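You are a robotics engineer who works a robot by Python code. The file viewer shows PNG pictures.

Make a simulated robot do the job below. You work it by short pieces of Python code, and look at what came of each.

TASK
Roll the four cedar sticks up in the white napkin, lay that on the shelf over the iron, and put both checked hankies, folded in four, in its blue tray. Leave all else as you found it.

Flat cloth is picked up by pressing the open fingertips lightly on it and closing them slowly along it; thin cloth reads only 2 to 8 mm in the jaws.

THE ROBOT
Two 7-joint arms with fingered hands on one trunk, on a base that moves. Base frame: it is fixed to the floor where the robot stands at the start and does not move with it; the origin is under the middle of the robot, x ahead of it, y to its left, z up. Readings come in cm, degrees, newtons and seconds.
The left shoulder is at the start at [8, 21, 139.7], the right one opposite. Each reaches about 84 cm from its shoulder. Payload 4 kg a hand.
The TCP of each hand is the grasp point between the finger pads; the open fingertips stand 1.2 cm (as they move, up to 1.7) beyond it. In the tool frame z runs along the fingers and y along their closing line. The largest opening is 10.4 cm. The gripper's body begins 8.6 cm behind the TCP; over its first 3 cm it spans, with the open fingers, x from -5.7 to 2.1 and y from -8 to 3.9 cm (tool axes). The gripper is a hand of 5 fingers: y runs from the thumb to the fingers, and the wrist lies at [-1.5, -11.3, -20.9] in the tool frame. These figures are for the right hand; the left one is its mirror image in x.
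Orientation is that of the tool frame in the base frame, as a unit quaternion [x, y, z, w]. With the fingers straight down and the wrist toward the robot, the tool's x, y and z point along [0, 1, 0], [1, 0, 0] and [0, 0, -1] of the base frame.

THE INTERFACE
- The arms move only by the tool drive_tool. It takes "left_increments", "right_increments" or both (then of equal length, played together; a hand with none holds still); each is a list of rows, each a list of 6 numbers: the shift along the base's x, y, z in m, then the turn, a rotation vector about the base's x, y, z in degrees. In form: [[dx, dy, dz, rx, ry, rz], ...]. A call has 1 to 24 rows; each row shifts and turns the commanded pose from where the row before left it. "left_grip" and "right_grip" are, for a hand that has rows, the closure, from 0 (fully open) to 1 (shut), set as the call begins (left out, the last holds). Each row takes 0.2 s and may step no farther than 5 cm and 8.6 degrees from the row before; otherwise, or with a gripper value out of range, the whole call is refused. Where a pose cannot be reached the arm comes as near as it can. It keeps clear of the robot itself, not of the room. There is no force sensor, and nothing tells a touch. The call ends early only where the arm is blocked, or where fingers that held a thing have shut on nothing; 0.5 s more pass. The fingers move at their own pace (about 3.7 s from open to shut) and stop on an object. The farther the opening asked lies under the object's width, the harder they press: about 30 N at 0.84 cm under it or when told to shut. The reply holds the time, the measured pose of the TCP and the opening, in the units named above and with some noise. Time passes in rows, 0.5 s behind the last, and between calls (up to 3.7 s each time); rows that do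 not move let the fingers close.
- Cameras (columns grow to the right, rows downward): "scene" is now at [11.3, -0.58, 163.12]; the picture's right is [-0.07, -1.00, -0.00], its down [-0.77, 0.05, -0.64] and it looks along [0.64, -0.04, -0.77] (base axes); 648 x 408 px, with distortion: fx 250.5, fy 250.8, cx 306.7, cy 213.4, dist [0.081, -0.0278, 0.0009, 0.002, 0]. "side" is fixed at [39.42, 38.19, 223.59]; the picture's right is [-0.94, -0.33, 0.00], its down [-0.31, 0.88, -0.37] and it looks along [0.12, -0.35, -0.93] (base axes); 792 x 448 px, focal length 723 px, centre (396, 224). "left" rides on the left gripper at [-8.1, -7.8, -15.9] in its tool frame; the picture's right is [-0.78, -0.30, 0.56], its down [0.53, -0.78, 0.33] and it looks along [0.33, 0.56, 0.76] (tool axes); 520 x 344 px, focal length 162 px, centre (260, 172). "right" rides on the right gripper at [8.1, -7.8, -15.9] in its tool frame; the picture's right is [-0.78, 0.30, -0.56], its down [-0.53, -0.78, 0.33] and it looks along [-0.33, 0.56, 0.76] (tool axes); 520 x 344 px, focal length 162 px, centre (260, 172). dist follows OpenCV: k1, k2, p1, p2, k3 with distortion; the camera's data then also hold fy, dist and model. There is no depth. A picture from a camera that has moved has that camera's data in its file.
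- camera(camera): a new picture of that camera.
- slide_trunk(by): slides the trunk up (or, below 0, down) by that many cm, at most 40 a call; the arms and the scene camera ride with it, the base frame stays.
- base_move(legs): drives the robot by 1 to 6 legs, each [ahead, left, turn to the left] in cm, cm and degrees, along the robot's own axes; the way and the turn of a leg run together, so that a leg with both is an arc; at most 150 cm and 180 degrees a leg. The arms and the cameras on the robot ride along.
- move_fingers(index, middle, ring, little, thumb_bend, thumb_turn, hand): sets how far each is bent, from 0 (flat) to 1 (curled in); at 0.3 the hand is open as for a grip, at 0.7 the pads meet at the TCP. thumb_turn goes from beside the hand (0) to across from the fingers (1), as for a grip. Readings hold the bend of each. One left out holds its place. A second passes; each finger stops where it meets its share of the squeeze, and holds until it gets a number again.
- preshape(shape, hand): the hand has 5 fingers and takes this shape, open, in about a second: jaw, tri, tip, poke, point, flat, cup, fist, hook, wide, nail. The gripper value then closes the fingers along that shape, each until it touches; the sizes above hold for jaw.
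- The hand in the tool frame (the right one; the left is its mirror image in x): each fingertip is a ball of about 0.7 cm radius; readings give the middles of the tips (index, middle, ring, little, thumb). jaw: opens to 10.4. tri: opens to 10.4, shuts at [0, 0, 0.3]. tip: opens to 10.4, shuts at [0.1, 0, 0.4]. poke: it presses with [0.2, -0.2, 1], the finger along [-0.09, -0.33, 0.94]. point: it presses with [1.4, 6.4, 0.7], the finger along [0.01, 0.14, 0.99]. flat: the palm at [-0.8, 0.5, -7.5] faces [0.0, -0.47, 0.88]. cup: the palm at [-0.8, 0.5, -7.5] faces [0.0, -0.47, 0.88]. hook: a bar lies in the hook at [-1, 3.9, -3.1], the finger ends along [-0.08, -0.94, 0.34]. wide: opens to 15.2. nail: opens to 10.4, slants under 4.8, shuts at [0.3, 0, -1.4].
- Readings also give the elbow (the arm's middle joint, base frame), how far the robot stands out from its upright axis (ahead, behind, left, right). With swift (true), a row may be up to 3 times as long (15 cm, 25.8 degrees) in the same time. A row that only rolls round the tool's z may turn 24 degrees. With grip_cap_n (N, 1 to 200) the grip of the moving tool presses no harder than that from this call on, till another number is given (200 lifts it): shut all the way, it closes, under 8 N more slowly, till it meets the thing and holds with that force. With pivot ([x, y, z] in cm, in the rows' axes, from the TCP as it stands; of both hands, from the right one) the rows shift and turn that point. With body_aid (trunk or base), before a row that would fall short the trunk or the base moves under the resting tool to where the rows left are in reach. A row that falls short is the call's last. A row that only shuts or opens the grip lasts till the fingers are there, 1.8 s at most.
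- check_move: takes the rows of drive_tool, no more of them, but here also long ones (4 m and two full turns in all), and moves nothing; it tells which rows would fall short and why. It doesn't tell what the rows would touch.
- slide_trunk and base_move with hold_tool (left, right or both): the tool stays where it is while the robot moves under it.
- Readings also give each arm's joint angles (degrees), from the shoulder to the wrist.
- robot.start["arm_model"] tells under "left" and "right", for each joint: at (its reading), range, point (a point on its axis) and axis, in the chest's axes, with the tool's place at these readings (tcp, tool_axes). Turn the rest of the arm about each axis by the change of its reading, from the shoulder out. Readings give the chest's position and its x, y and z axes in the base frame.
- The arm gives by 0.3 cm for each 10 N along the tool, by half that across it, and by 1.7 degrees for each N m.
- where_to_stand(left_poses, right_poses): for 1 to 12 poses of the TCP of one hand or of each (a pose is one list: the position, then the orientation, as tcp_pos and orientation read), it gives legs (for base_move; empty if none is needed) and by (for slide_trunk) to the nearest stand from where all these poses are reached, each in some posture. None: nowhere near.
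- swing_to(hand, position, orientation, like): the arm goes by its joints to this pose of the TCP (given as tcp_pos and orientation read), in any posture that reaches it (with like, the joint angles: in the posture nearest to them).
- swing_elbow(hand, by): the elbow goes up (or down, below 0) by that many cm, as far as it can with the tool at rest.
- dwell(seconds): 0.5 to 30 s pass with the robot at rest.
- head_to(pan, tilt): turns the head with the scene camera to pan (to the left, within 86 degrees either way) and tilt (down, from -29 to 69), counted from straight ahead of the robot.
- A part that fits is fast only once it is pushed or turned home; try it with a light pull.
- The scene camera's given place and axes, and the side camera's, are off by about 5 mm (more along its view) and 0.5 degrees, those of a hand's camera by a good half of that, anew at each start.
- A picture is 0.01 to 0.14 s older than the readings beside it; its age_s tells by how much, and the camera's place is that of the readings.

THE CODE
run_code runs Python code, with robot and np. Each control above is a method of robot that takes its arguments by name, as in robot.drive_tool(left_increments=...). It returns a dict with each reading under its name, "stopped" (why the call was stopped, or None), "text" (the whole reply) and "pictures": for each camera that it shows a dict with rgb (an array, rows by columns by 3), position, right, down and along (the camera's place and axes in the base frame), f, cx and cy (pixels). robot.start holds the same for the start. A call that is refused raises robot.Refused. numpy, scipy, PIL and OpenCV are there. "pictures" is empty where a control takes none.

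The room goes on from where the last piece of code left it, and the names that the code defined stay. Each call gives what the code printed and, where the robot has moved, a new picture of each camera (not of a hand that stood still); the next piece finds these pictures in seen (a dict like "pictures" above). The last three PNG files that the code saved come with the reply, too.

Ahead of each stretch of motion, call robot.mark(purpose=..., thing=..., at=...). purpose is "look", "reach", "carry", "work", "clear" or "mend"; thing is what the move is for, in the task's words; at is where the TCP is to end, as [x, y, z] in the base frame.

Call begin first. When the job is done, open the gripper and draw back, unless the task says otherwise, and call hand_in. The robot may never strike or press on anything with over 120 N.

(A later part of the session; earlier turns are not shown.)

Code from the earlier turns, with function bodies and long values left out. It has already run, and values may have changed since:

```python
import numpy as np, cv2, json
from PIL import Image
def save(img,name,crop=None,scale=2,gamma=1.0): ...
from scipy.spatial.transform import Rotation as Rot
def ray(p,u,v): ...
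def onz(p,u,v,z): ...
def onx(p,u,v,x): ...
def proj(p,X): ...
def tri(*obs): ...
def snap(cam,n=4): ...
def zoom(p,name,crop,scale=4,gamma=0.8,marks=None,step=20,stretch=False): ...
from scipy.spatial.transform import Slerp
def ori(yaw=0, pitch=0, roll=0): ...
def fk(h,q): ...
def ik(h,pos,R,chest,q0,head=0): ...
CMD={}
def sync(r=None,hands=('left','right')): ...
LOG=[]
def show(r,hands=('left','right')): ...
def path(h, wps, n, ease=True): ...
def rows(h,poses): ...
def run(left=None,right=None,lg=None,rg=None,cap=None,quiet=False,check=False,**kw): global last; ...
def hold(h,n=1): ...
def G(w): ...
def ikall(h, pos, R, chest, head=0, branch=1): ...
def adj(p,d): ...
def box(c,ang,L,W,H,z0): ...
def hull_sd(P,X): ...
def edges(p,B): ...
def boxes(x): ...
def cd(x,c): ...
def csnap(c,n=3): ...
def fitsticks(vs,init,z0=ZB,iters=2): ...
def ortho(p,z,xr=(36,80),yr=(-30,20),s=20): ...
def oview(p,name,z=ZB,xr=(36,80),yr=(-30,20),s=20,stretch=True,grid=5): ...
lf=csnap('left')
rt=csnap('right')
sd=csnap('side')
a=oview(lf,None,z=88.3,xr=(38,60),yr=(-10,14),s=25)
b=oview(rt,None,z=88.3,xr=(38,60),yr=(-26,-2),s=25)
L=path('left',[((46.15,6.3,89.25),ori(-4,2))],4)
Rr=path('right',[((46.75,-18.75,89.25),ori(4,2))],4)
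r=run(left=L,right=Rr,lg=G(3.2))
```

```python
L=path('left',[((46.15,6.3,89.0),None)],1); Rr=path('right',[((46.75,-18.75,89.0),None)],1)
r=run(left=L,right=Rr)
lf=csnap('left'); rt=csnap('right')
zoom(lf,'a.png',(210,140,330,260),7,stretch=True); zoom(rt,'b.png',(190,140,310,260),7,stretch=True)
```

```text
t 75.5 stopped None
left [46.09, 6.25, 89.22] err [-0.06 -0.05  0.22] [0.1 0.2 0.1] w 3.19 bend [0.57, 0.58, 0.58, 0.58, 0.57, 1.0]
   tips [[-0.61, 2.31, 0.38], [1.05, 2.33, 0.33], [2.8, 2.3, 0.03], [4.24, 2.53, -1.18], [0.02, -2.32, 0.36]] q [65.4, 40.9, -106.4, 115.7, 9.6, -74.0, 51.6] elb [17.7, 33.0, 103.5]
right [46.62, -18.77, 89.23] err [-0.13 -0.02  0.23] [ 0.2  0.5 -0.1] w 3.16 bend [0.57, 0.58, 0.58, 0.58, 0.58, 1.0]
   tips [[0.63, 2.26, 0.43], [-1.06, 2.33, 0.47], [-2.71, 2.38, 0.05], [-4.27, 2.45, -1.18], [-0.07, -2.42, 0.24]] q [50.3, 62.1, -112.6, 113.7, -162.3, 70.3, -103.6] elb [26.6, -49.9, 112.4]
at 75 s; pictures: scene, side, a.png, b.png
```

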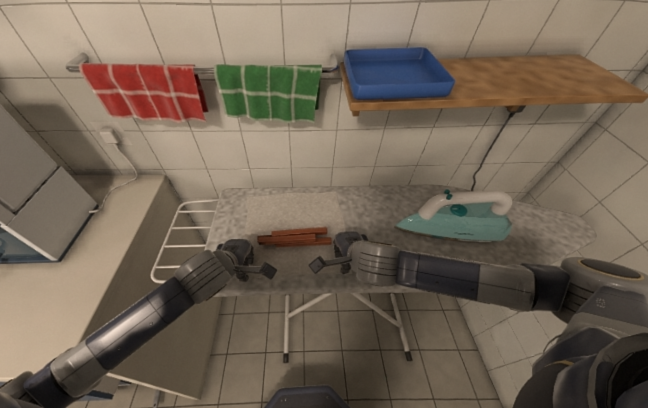

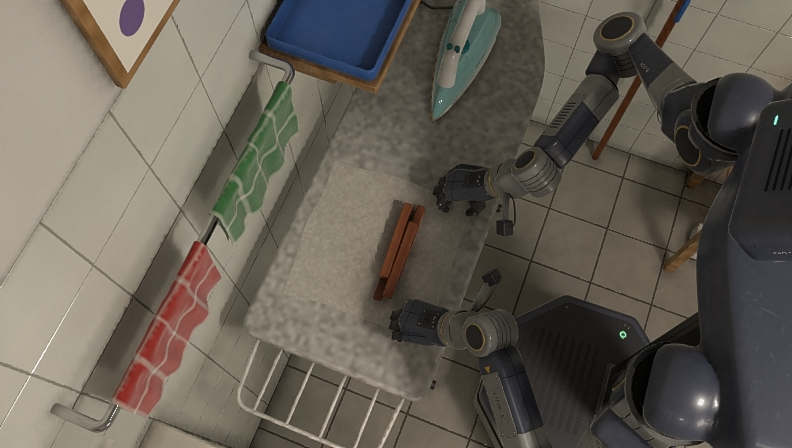

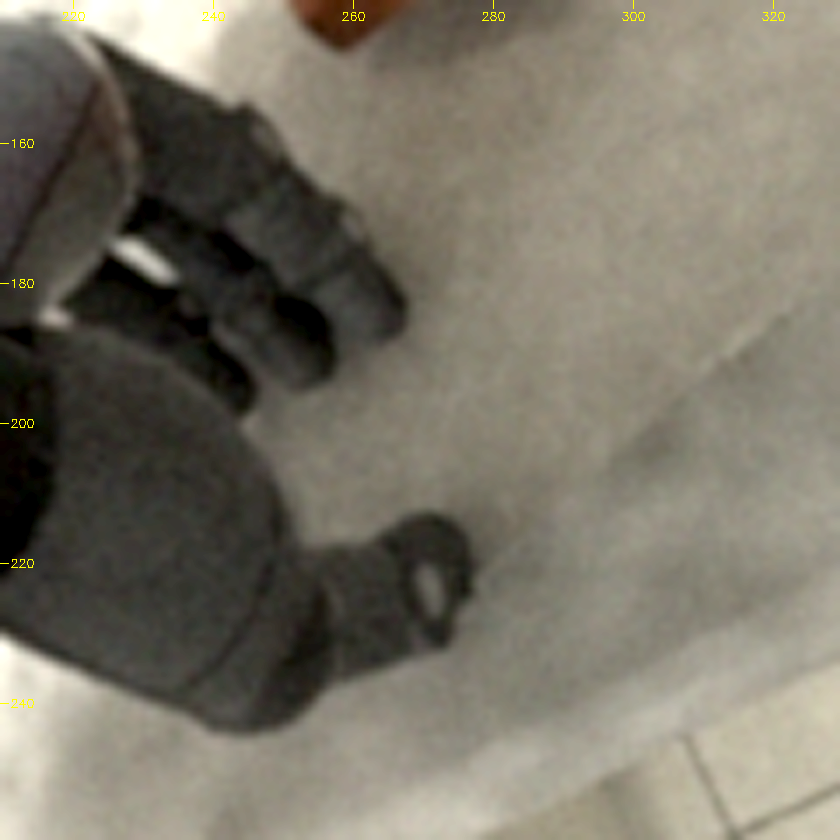

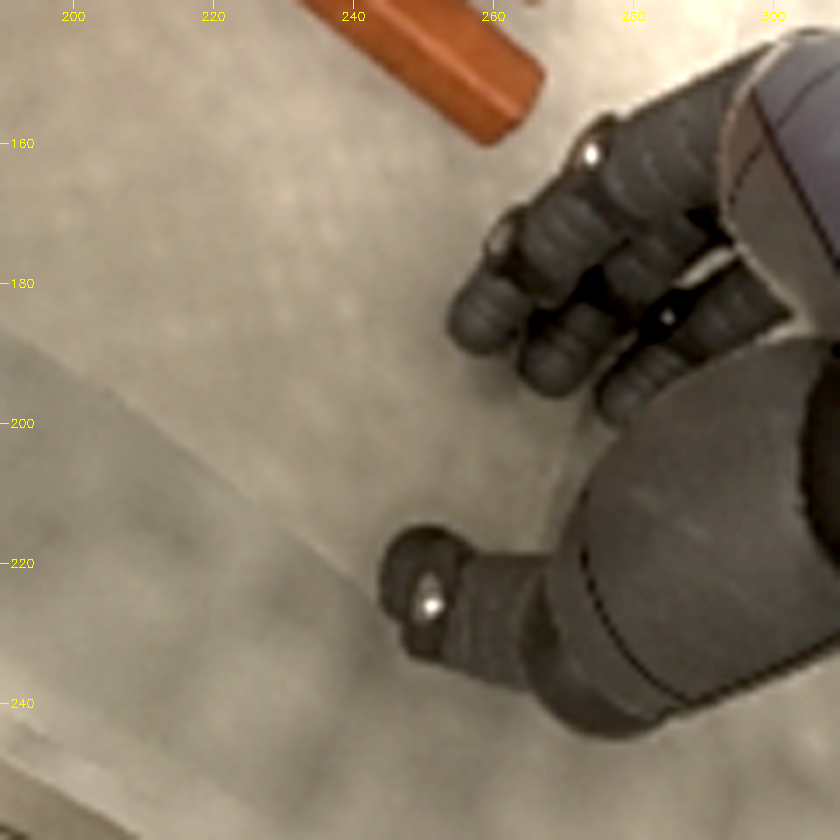

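```python
robot.mark(purpose='work',thing='white napkin: pinch the near edge',at=[47.5,6.2,89.2])
def lin(h,wps,ns): 
    out=[];p,R=CMD[h]
    for (p2,R2),n in zip(wps,ns):
        p2=p if p2 is None else np.array(p2,float); R2=R if R2 is None else R2
        sl=Slerp([0,1],Rot.concatenate([R,R2]))
        out+=[(p+(p2-p)*(i+1)/n,sl((i+1)/n)) for i in range(n)]; p,R=p2,R2
    return out
L=lin('left',[((46.4,6.28,89.03),ori(-4,0.5)),((47.55,6.2,89.05),None),(None,None)],[1,5,2])
Rr=lin('right',[((47.0,-18.73,89.03),ori(4,0.5)),((48.15,-18.65,89.05),None),(None,None)],[1,5,2])
r=run(left=L,right=Rr,lg=1,rg=1,cap=25)
lf=csnap('left'); rt=csnap('right'); sd=csnap('side')
zoom(lf,'a.png',(200,110,360,260),6,stretch=True); zoom(rt,'b.png',(160,110,320,260),6,stretch=True)
oview(sd,'c.png',z=88.3)
```

```text
t 77.6 stopped None
left [47.44, 6.08, 89.24] err [-0.11 -0.12  0.19] [-0.1  0.   0. ] w 0.0 bend [0.71, 0.71, 0.72, 0.72, 0.7, 1.0]
   tips [[-0.65, -0.06, 0.28], [1.06, 0.1, 0.31], [2.77, 0.06, -0.04], [4.15, 0.15, -1.13], [0.09, -0.54, 0.23]] q [61.1, 41.4, -101.3, 112.7, 13.1, -74.6, 49.9] elb [19.1, 32.5, 103.5]
right [48.07, -18.72, 89.03] err [-0.08 -0.07 -0.02] [ 0.3  0.  -0.1] w 0.0 bend [0.71, 0.72, 0.71, 0.72, 0.68, 1.0]
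   tips [[0.58, -0.06, 0.32], [-1.02, -0.14, 0.4], [-2.71, -0.01, 0.14], [-4.2, 0.14, -1.21], [-0.1, -0.47, 0.01]] q [48.4, 63.1, -110.3, 110.5, -158.7, 68.7, -105.3] elb [27.4, -49.6, 112.8]
at 78 s; pictures: scene, right, left, side, a.png, b.png, c.png
```

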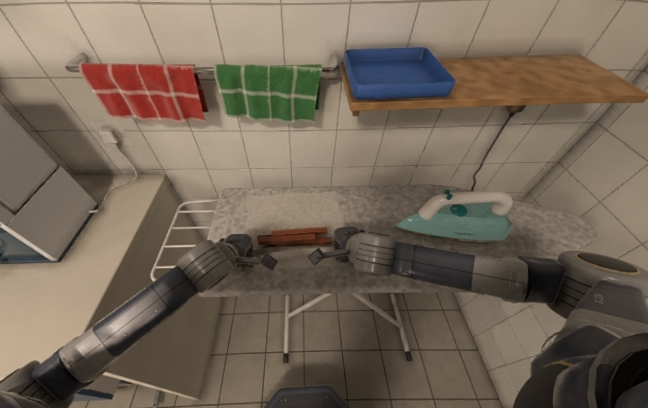

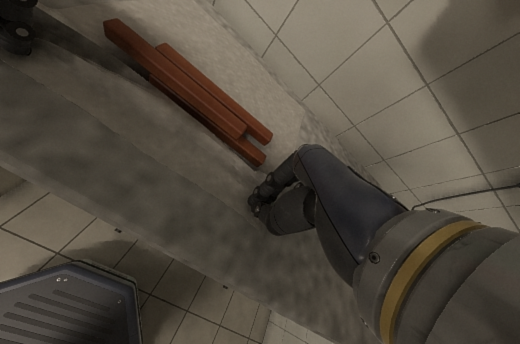

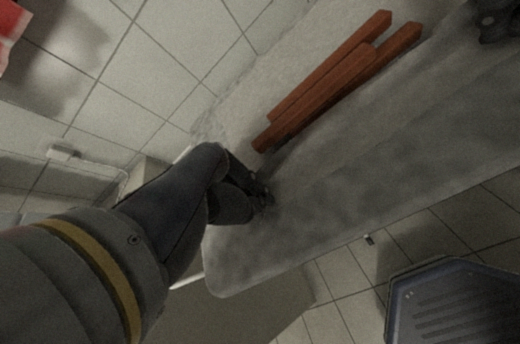

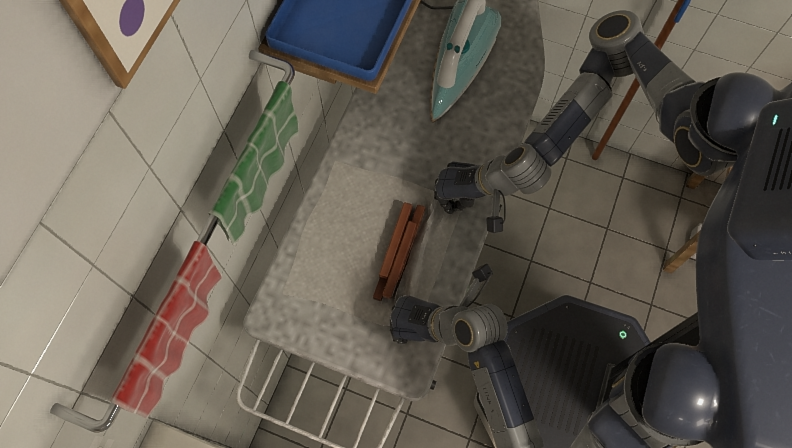

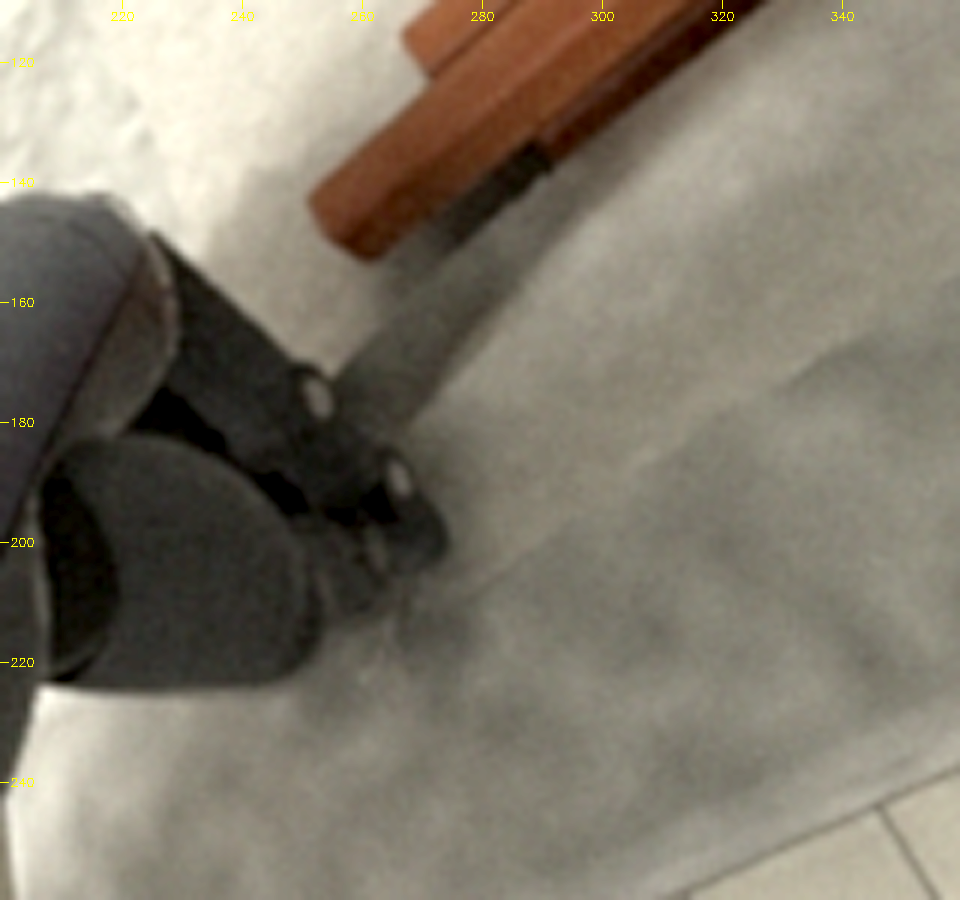

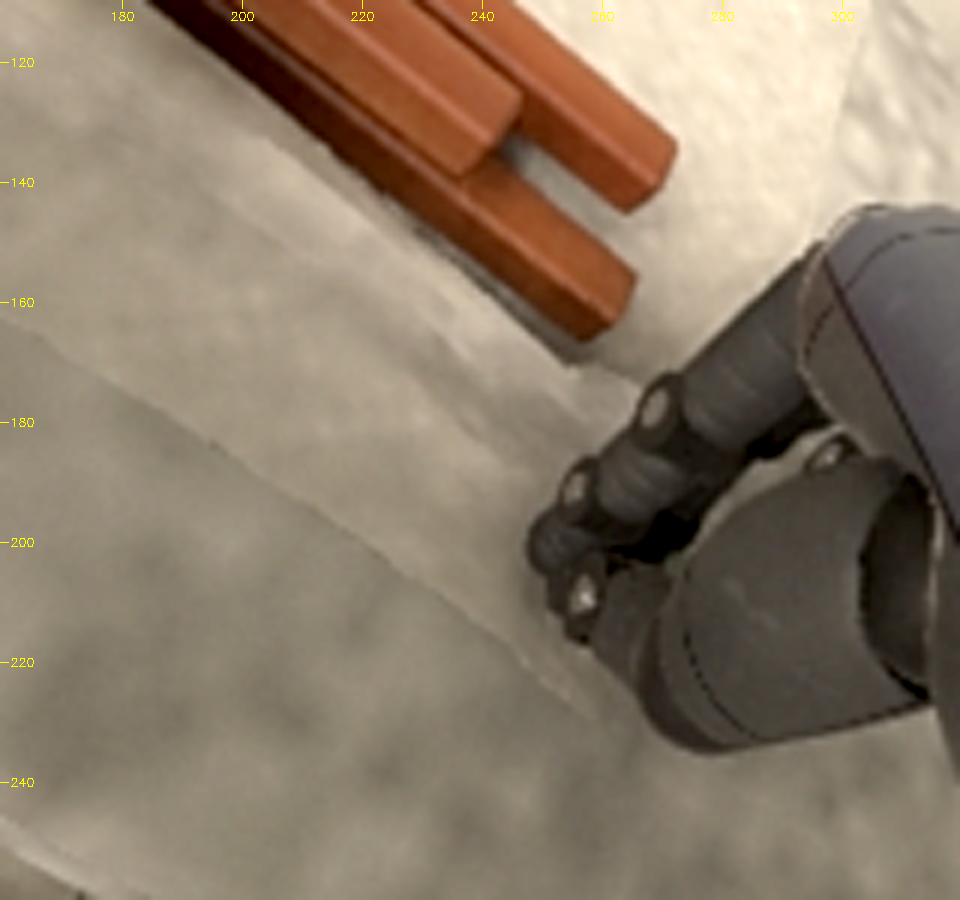

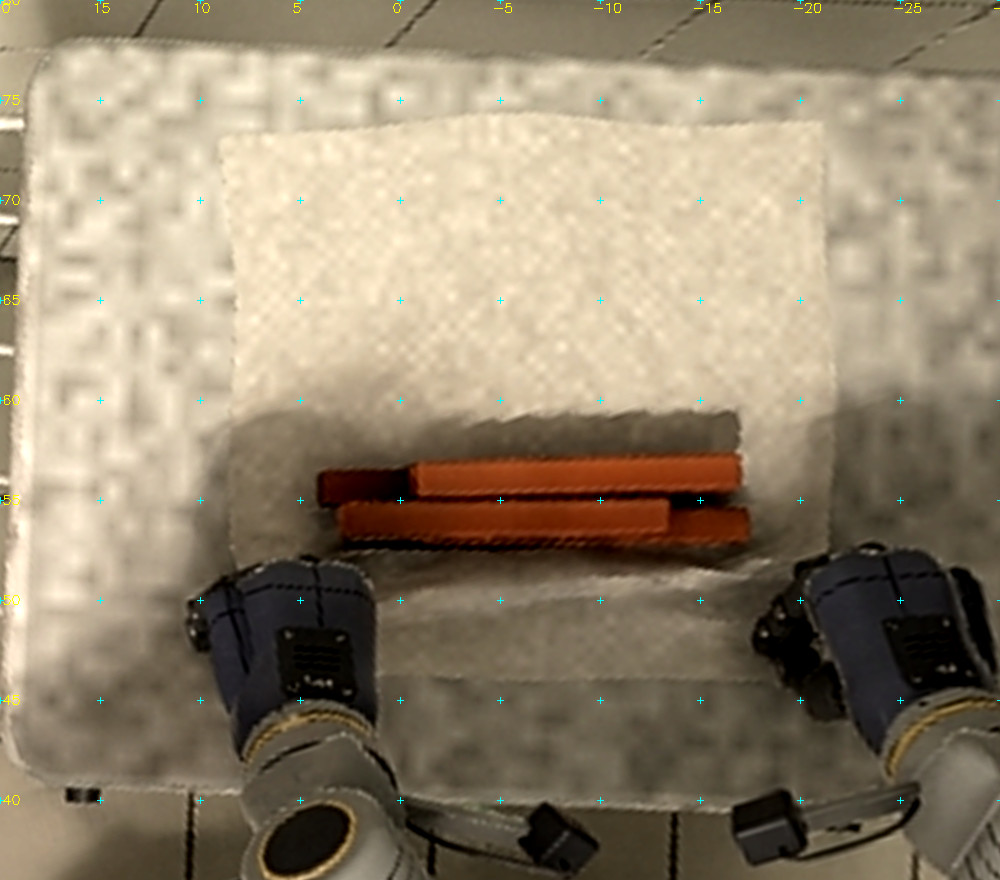

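```python
lf=csnap('left',6); rt=csnap('right',6); sc=csnap('scene',6)
zoom(lf,'a.png',(230,0,520,200),5,stretch=True); zoom(rt,'b.png',(0,0,300,230),5,stretch=True)
zoom(sc,'c.png',(215,200,375,300),8,stretch=True,step=10)
```

```text
at 78 s; pictures: a.png, b.png, c.png
```

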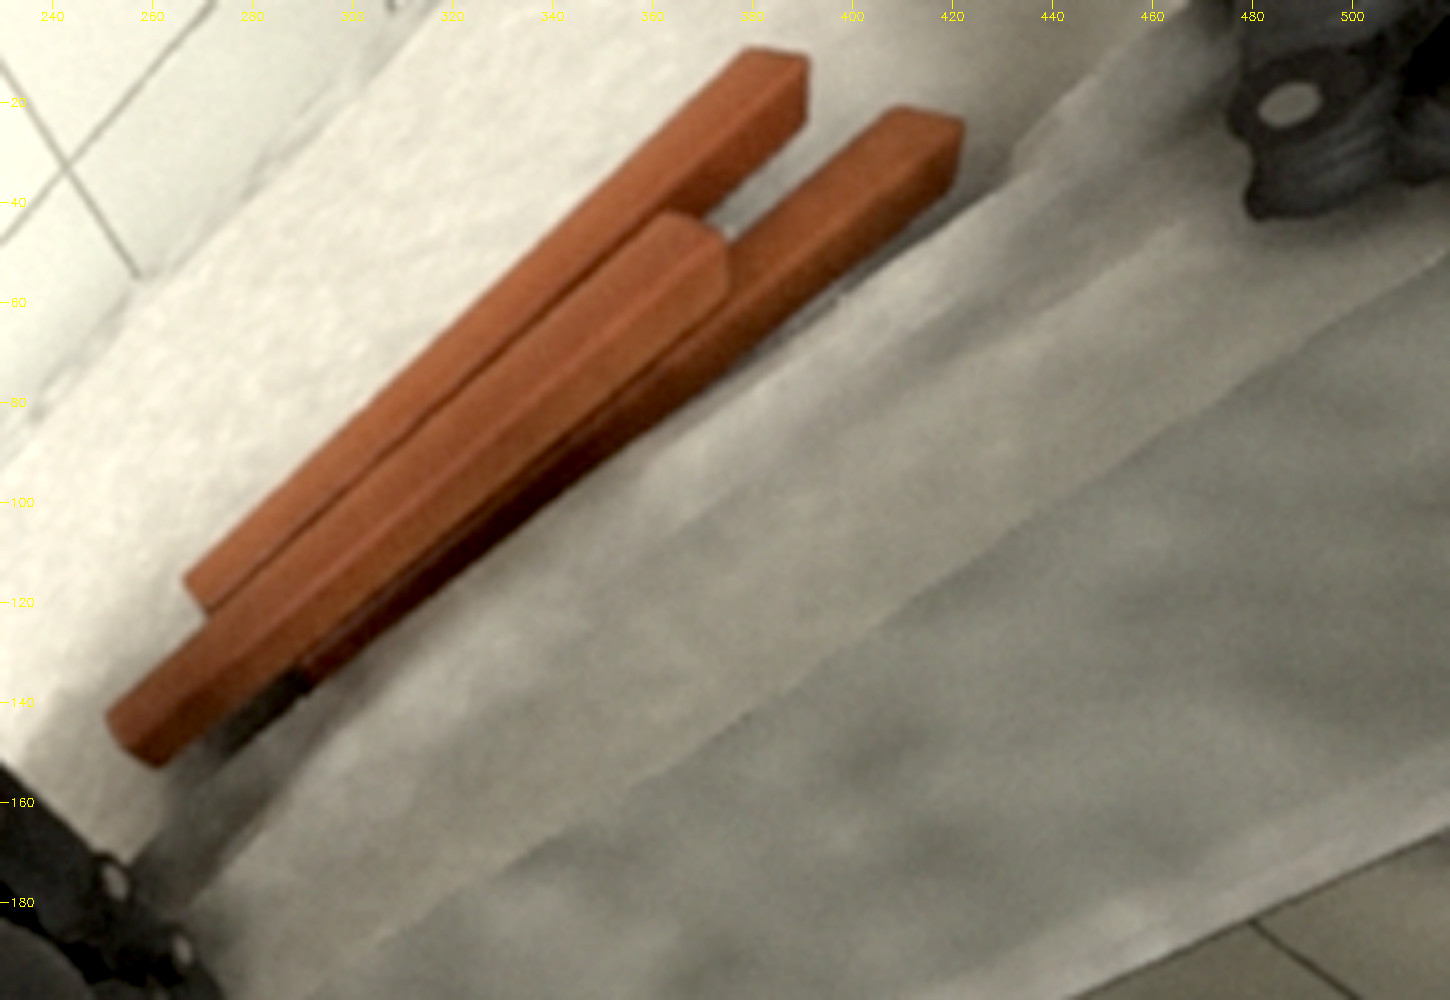

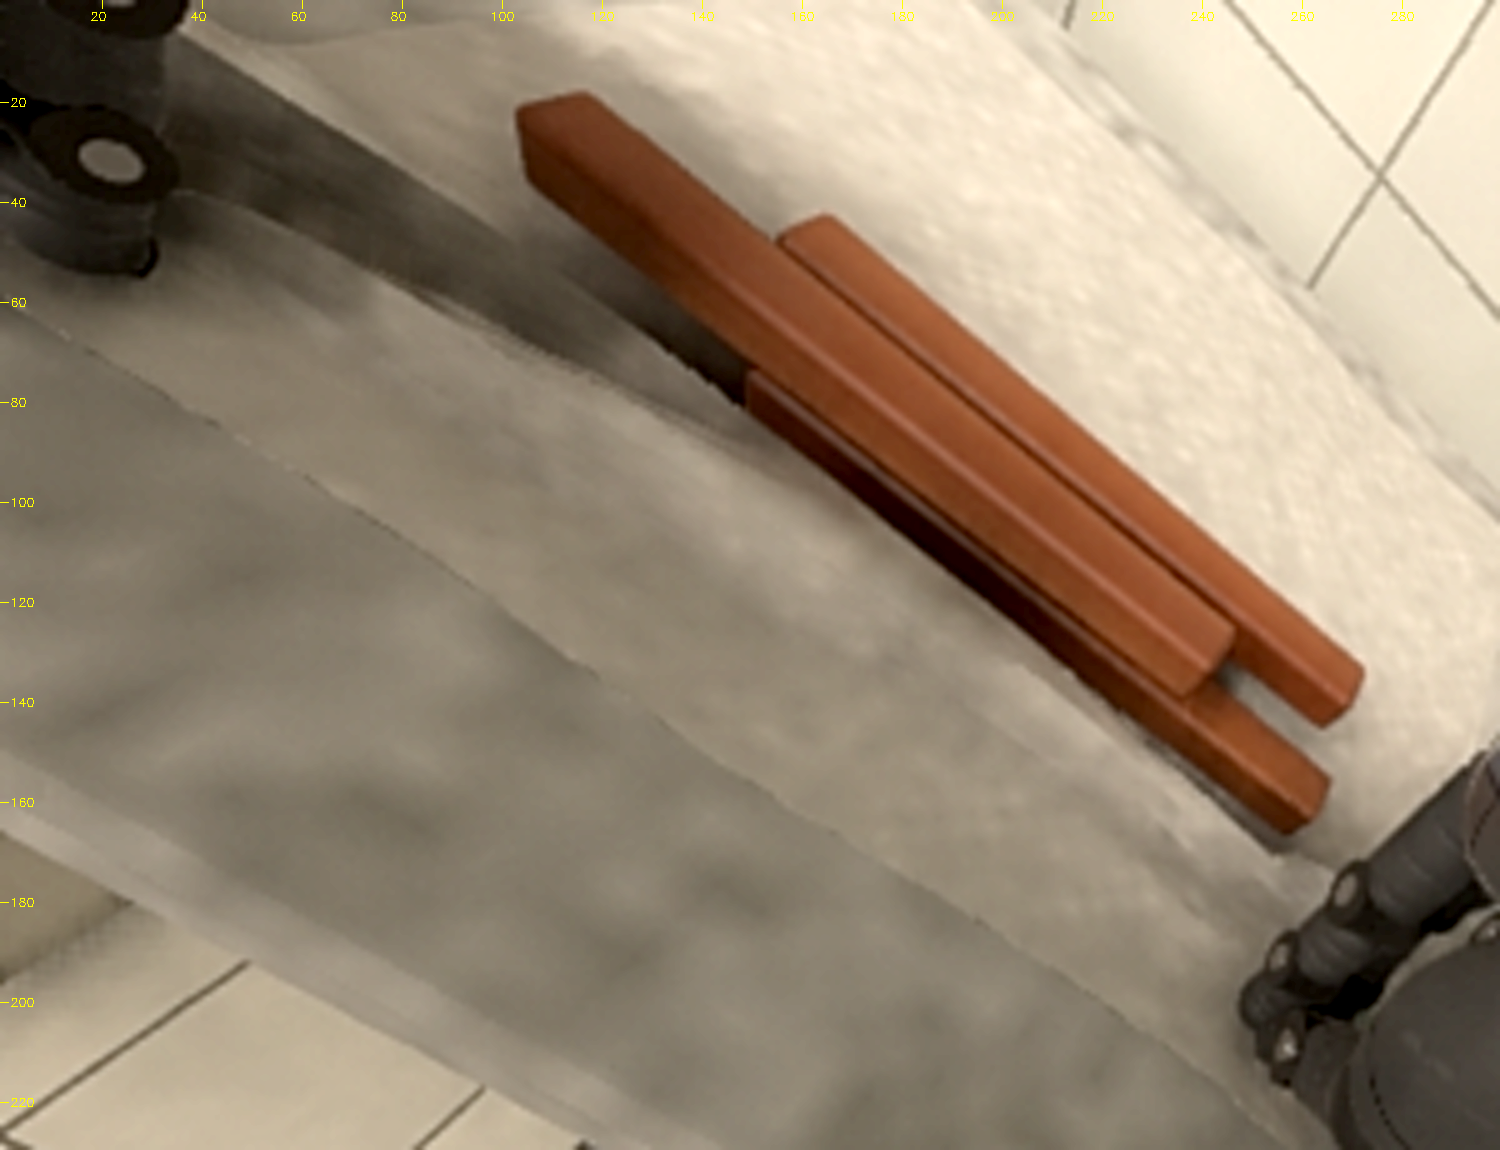

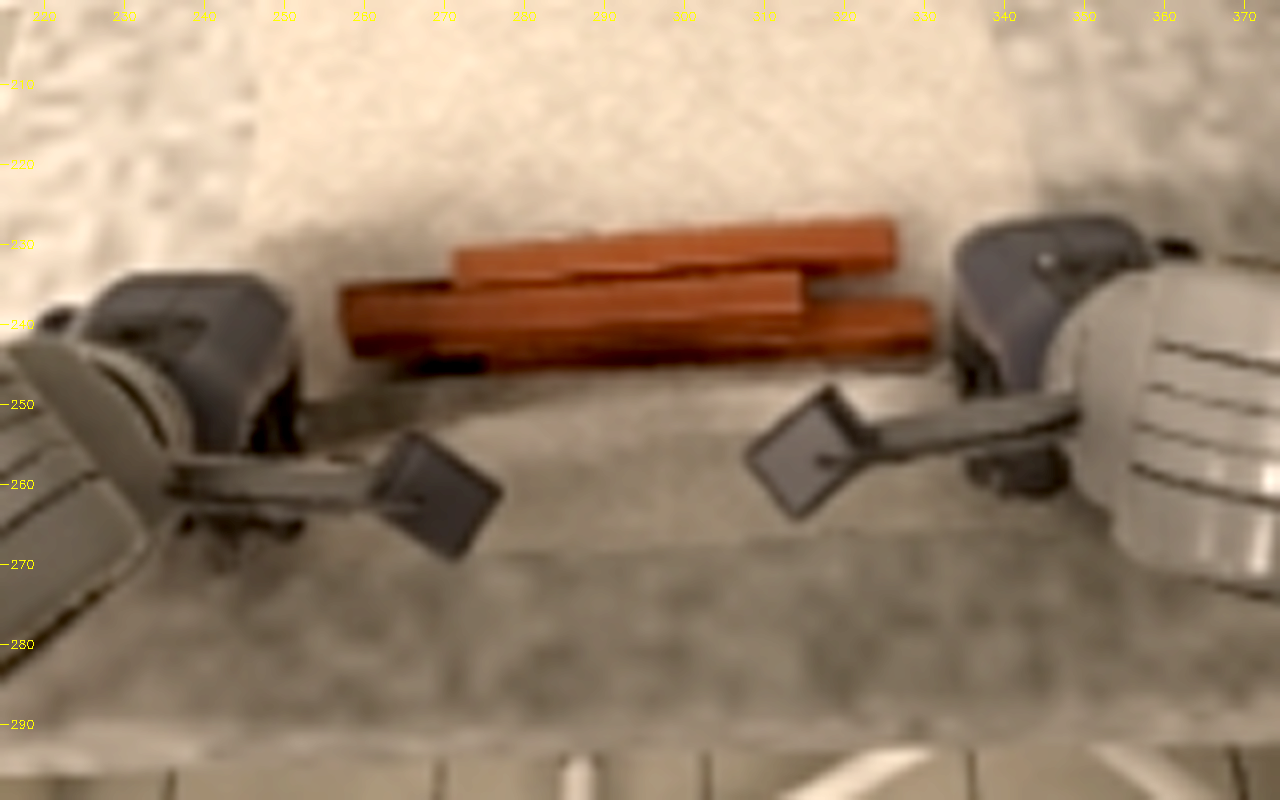

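```python
c=robot.camera(camera='left'); print(c.keys())
for r in LOG[-4:]:
    for h in ('left','right'):
        R=Rot.from_quat(r[h+'_orientation']); T=R.apply(np.array(r[h+'_fingertips']))+np.array(r[h+'_tcp_pos'])
        print(h,r[h+'_orientation'],'toolz',R.as_matrix()[:,2].round(4),'tipz',T[:,2].round(2),'tipx',T[:,0].round(2))
# poses from the hand cameras' data (finer digits)
for h in ('left','right'):
    ps=[robot.camera(camera=h)['pictures'][h] for i in range(3)]
    for p in ps: print(h,p['position'],p['along'])
```

```text
dict_keys(['stopped', 'text', 'taken', 'pictures'])
left [0.731, 0.683, -0.002, -0.002] toolz [-5.7e-03  2.0e-04 -1.0e+00] tipz [91.1  91.07 91.37 92.7  91.2 ] tipx [48.93 49.18 49.2  49.61 43.01]
right [0.683, 0.73, 0.001, 0.001] toolz [ 2.8e-03  1.0e-04 -1.0e+00] tipz [91.07 91.03 91.45 92.68 91.24] tipx [48.79 48.98 49.13 49.3  44.17]
left [0.73, 0.683, 0.011, 0.012] toolz [ 0.0325 -0.0025 -0.9995] tipz [88.97 89.02 89.31 90.53 88.83] tipx [48.38 48.5  48.58 48.87 43.8 ]
right [0.683, 0.73, 0.011, 0.009] toolz [ 0.0282  0.0038 -0.9996] tipz [88.9  88.85 89.27 90.5  88.95] tipx [48.85 49.04 49.19 49.32 44.23]
left [0.731, 0.683, 0.011, 0.011] toolz [ 0.0311 -0.0011 -0.9995] tipz [88.91 88.96 89.26 90.48 88.79] tipx [48.36 48.49 48.57 48.86 43.79]
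right [0.683, 0.731, 0.011, 0.008] toolz [ 0.0267  0.0051 -0.9996] tipz [88.86 88.82 89.24 90.46 88.92] tipx [48.84 49.03 49.18 49.32 44.22]
left [0.731, 0.682, 0.002, 0.004] toolz [ 0.0084 -0.0031 -1.    ] tipz [88.96 88.93 89.27 90.36 89.01] tipx [47.34 47.62 47.69 47.87 46.91]
right [0.683, 0.731, 0.005, 0.001] toolz [ 0.0083  0.0059 -0.9999] tipz [88.71 88.62 88.88 90.22 89.02] tipx [47.97 48.   48.25 48.48 47.61]
left [ 38.91  -1.45 104.99] [ 0.5848  0.2923 -0.7567]
left [ 38.91  -1.45 104.99] [ 0.5848  0.2923 -0.7567]
left [ 38.91  -1.45 104.99] [ 0.5848  0.2923 -0.7567]
right [ 39.58 -11.3  104.93] [ 0.5841 -0.2906 -0.7579]
right [ 39.58 -11.3  104.93] [ 0.5841 -0.2906 -0.7579]
right [ 39.58 -11.3  104.93] [ 0.5841 -0.2906 -0.7579]
at 78 s; pictures: none, as the robot has not moved
```

```python
def campose(h):
    p=robot.camera(camera=h)['pictures'][h]
    B=np.array([p['right'],p['down'],p['along']]).T; U,_,Vt=np.linalg.svd(B)
    return np.array(p['position']),Rot.from_matrix(U@Vt)
robot.mark(purpose='mend',thing='white napkin: draw the near edge flat',at=[44.7,6.3,89.1])
L=lin('left',[((47.5,6.2,89.05),None),((44.7,6.3,89.05),None)],[1,5])
Rr=lin('right',[((48.1,-18.65,88.85),None),((45.3,-18.75,88.85),None)],[1,5])
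r=run(left=L,right=Rr)
cp1={h:campose(h) for h in ('left','right')}
lf=csnap('left'); rt=csnap('right'); sd=csnap('side')
zoom(lf,'a.png',(200,110,360,260),6,stretch=True); zoom(rt,'b.png',(160,110,320,260),6,stretch=True)
oview(sd,'c.png',z=88.3)
```

```text
t 79.7 stopped None
left [44.72, 6.23, 89.18] err [ 0.02 -0.07  0.13] [-0.2 -0.2  0.1] w 0.0 bend [0.71, 0.72, 0.72, 0.72, 0.7, 1.0]
   tips [[-0.73, -0.16, 0.27], [1.35, 0.07, 0.41], [2.77, 0.06, -0.04], [4.15, 0.15, -1.13], [0.19, 0.38, 0.04]] q [67.2, 40.7, -108.3, 117.8, 9.8, -75.6, 51.7] elb [17.1, 33.1, 103.3]
right [45.37, -18.77, 89.04] err [ 0.07 -0.02  0.19] [ 0.3 -0.3 -0.1] w 0.0 bend [0.71, 0.72, 0.71, 0.72, 0.68, 1.0]
   tips [[0.74, 0.01, 0.22], [-0.87, -0.12, 0.34], [-2.71, -0.01, 0.14], [-4.2, 0.14, -1.21], [-0.12, -0.47, 0.16]] q [51.3, 61.8, -113.8, 115.6, -162.7, 71.4, -103.1] elb [26.1, -50.2, 112.2]
at 80 s; pictures: scene, right, left, side, a.png, b.png, c.png
```

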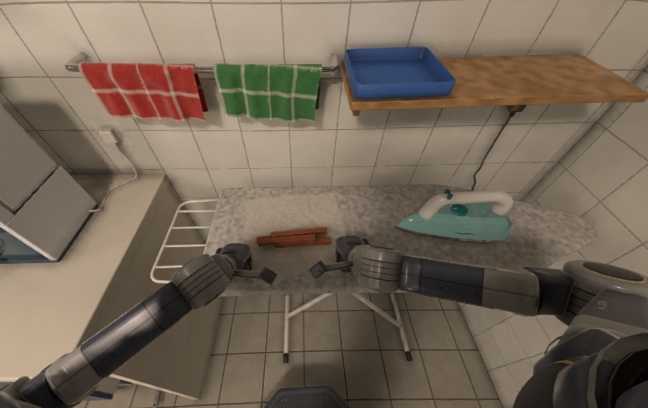

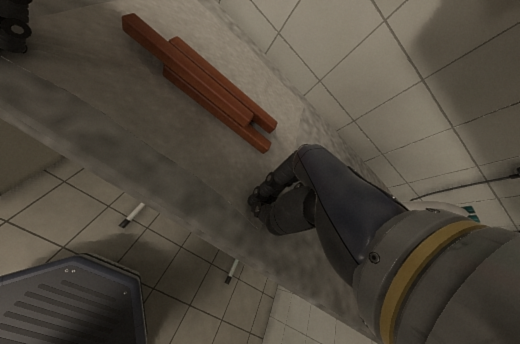

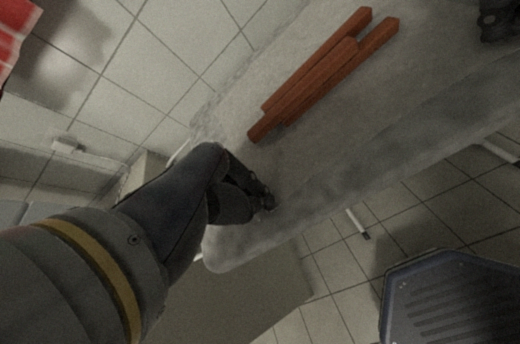

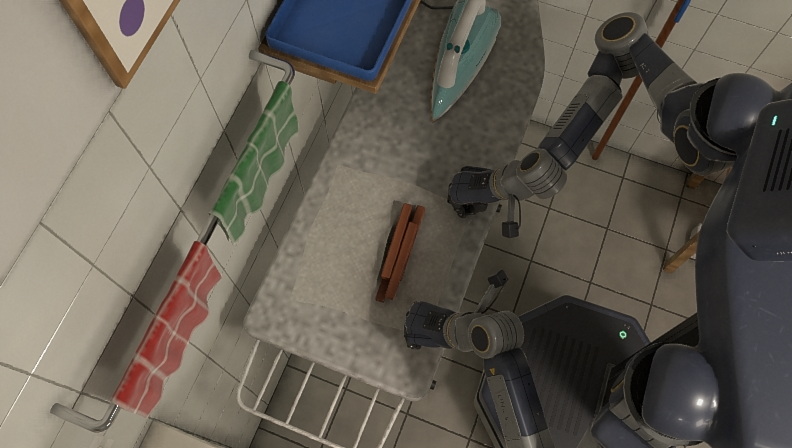

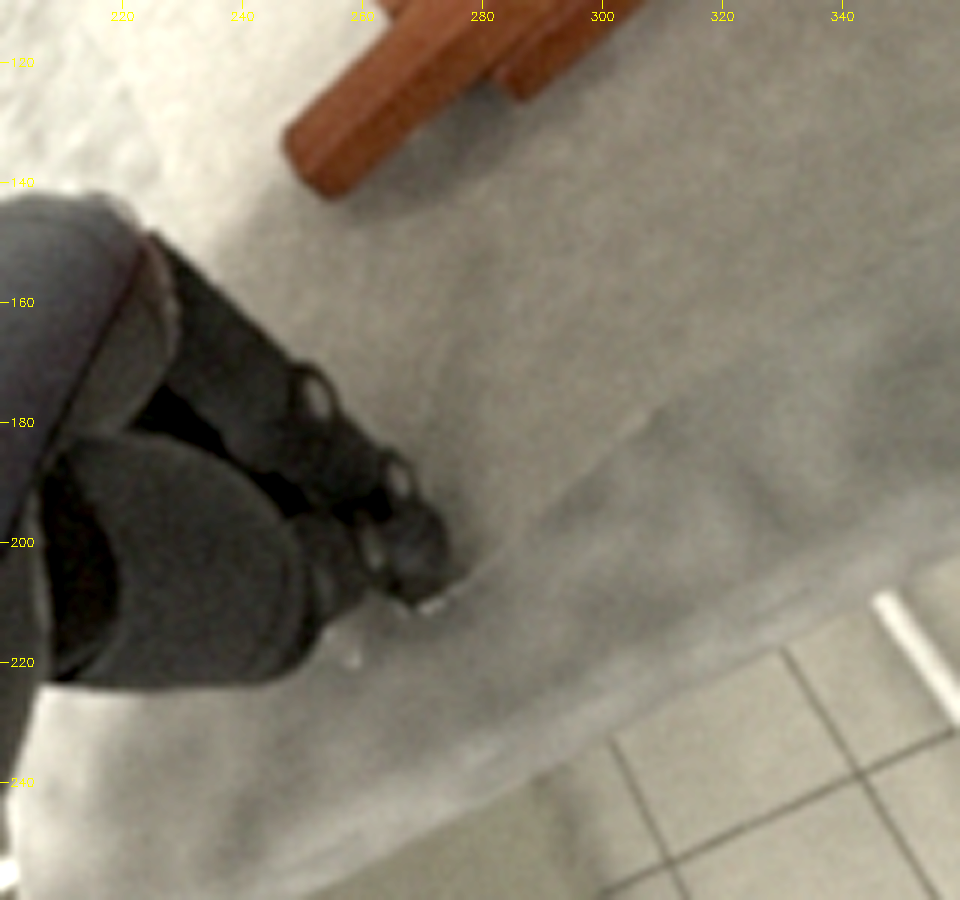

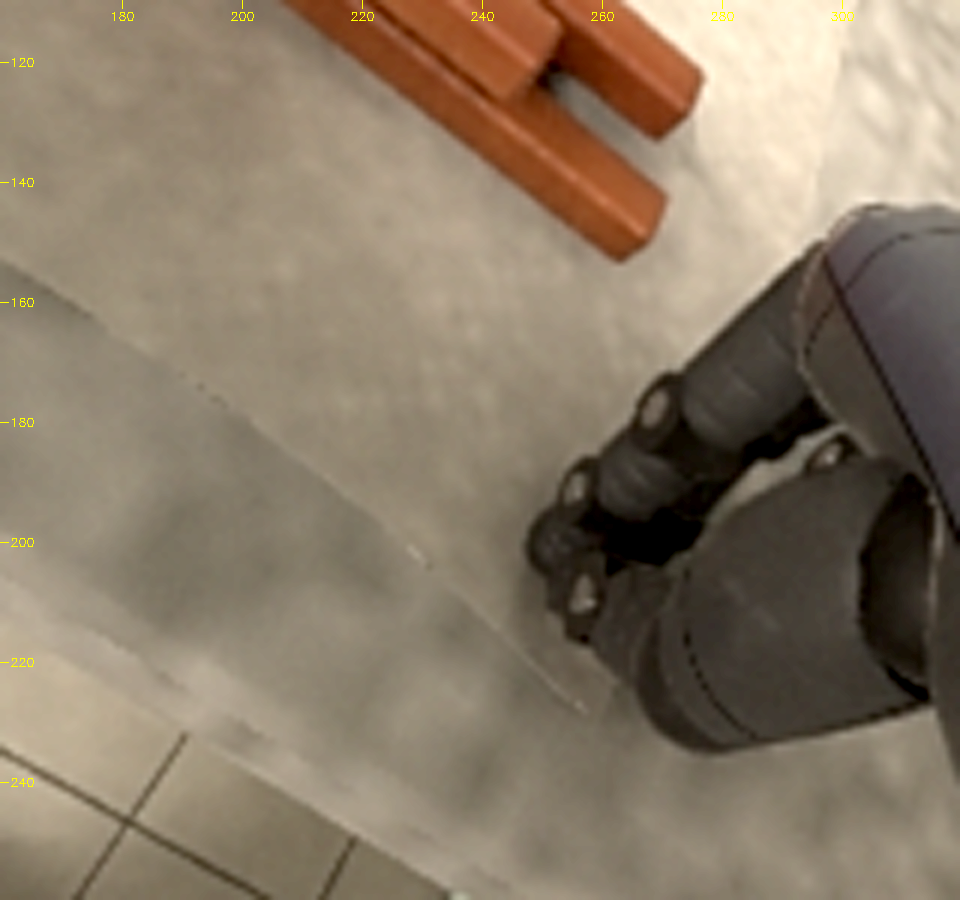

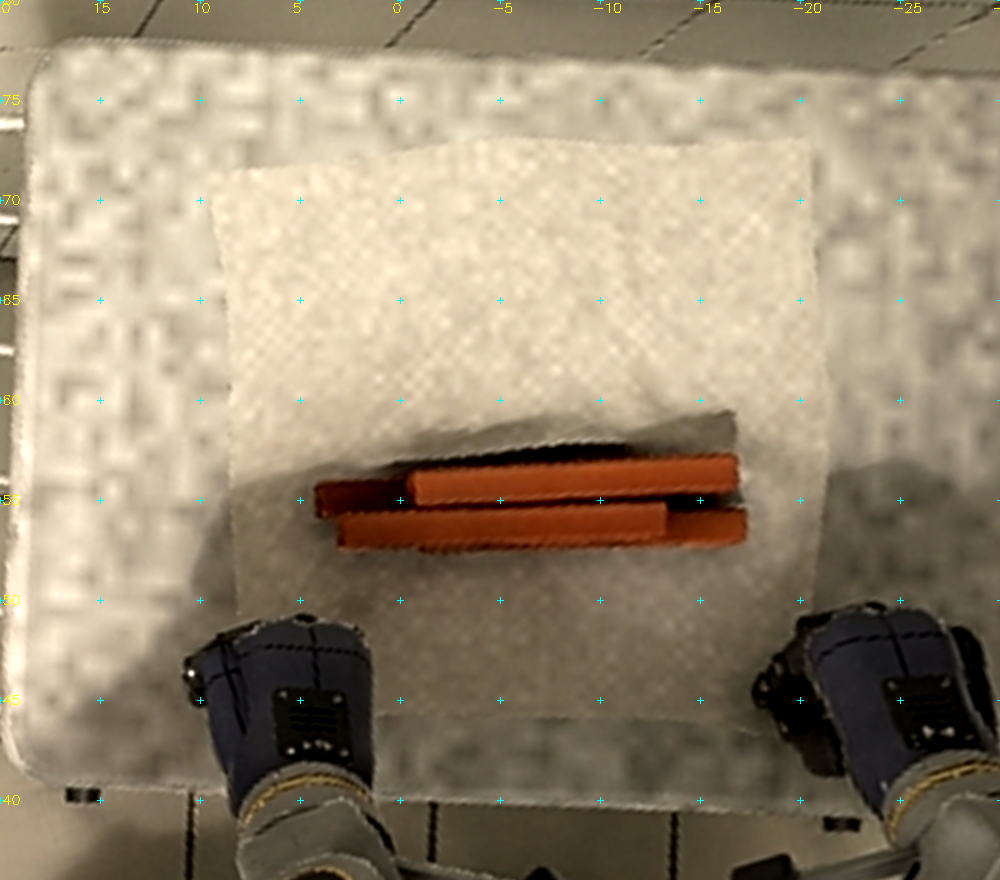

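```python
L=lin('left',[((45.3,6.3,90.7),None)],[3])
Rr=lin('right',[((45.9,-18.75,90.7),None)],[3])
r=run(left=L,right=Rr)
cp2={h:campose(h) for h in ('left','right')}
for h in cp1: print(h,(cp1[h][1]*cp2[h][1].inv()).as_rotvec(degrees=True).round(3))
lf=csnap('left'); rt=csnap('right'); sd=csnap('side')
zoom(lf,'a.png',(200,110,360,260),6,stretch=True); zoom(rt,'b.png',(160,110,320,260),6,stretch=True)
oview(sd,'c.png',z=88.3)
```

```text
t 80.7 stopped None
left [45.22, 6.18, 90.68] err [-0.08 -0.12 -0.02] [-0.1  0.   0.1] w 0.0 bend [0.71, 0.71, 0.71, 0.71, 0.7, 1.0]
   tips [[-0.7, 0.2, 0.44], [1.28, 0.25, 0.42], [2.74, 0.22, 0.01], [4.19, 0.47, -1.23], [0.29, 0.24, 0.13]] q [64.2, 41.8, -104.0, 118.6, 12.5, -78.2, 51.3] elb [18.2, 33.1, 103.7]
right [45.83, -18.81, 90.72] err [-0.07 -0.06  0.02] [ 0.3  0.  -0.1] w 0.0 bend [0.71, 0.72, 0.71, 0.71, 0.69, 1.0]
   tips [[0.72, 0.22, 0.36], [-1.08, 0.1, 0.29], [-2.66, 0.28, 0.15], [-4.11, 0.55, -1.2], [-0.11, -0.31, -0.11]] q [50.4, 63.9, -110.7, 116.6, -158.9, 72.8, -104.2] elb [26.7, -50.3, 113.1]
left [ 0.01 -0.17 -0.02]
right [-0.022 -0.258  0.004]
at 81 s; pictures: scene, right, left, side, a.png, b.png, c.png
```

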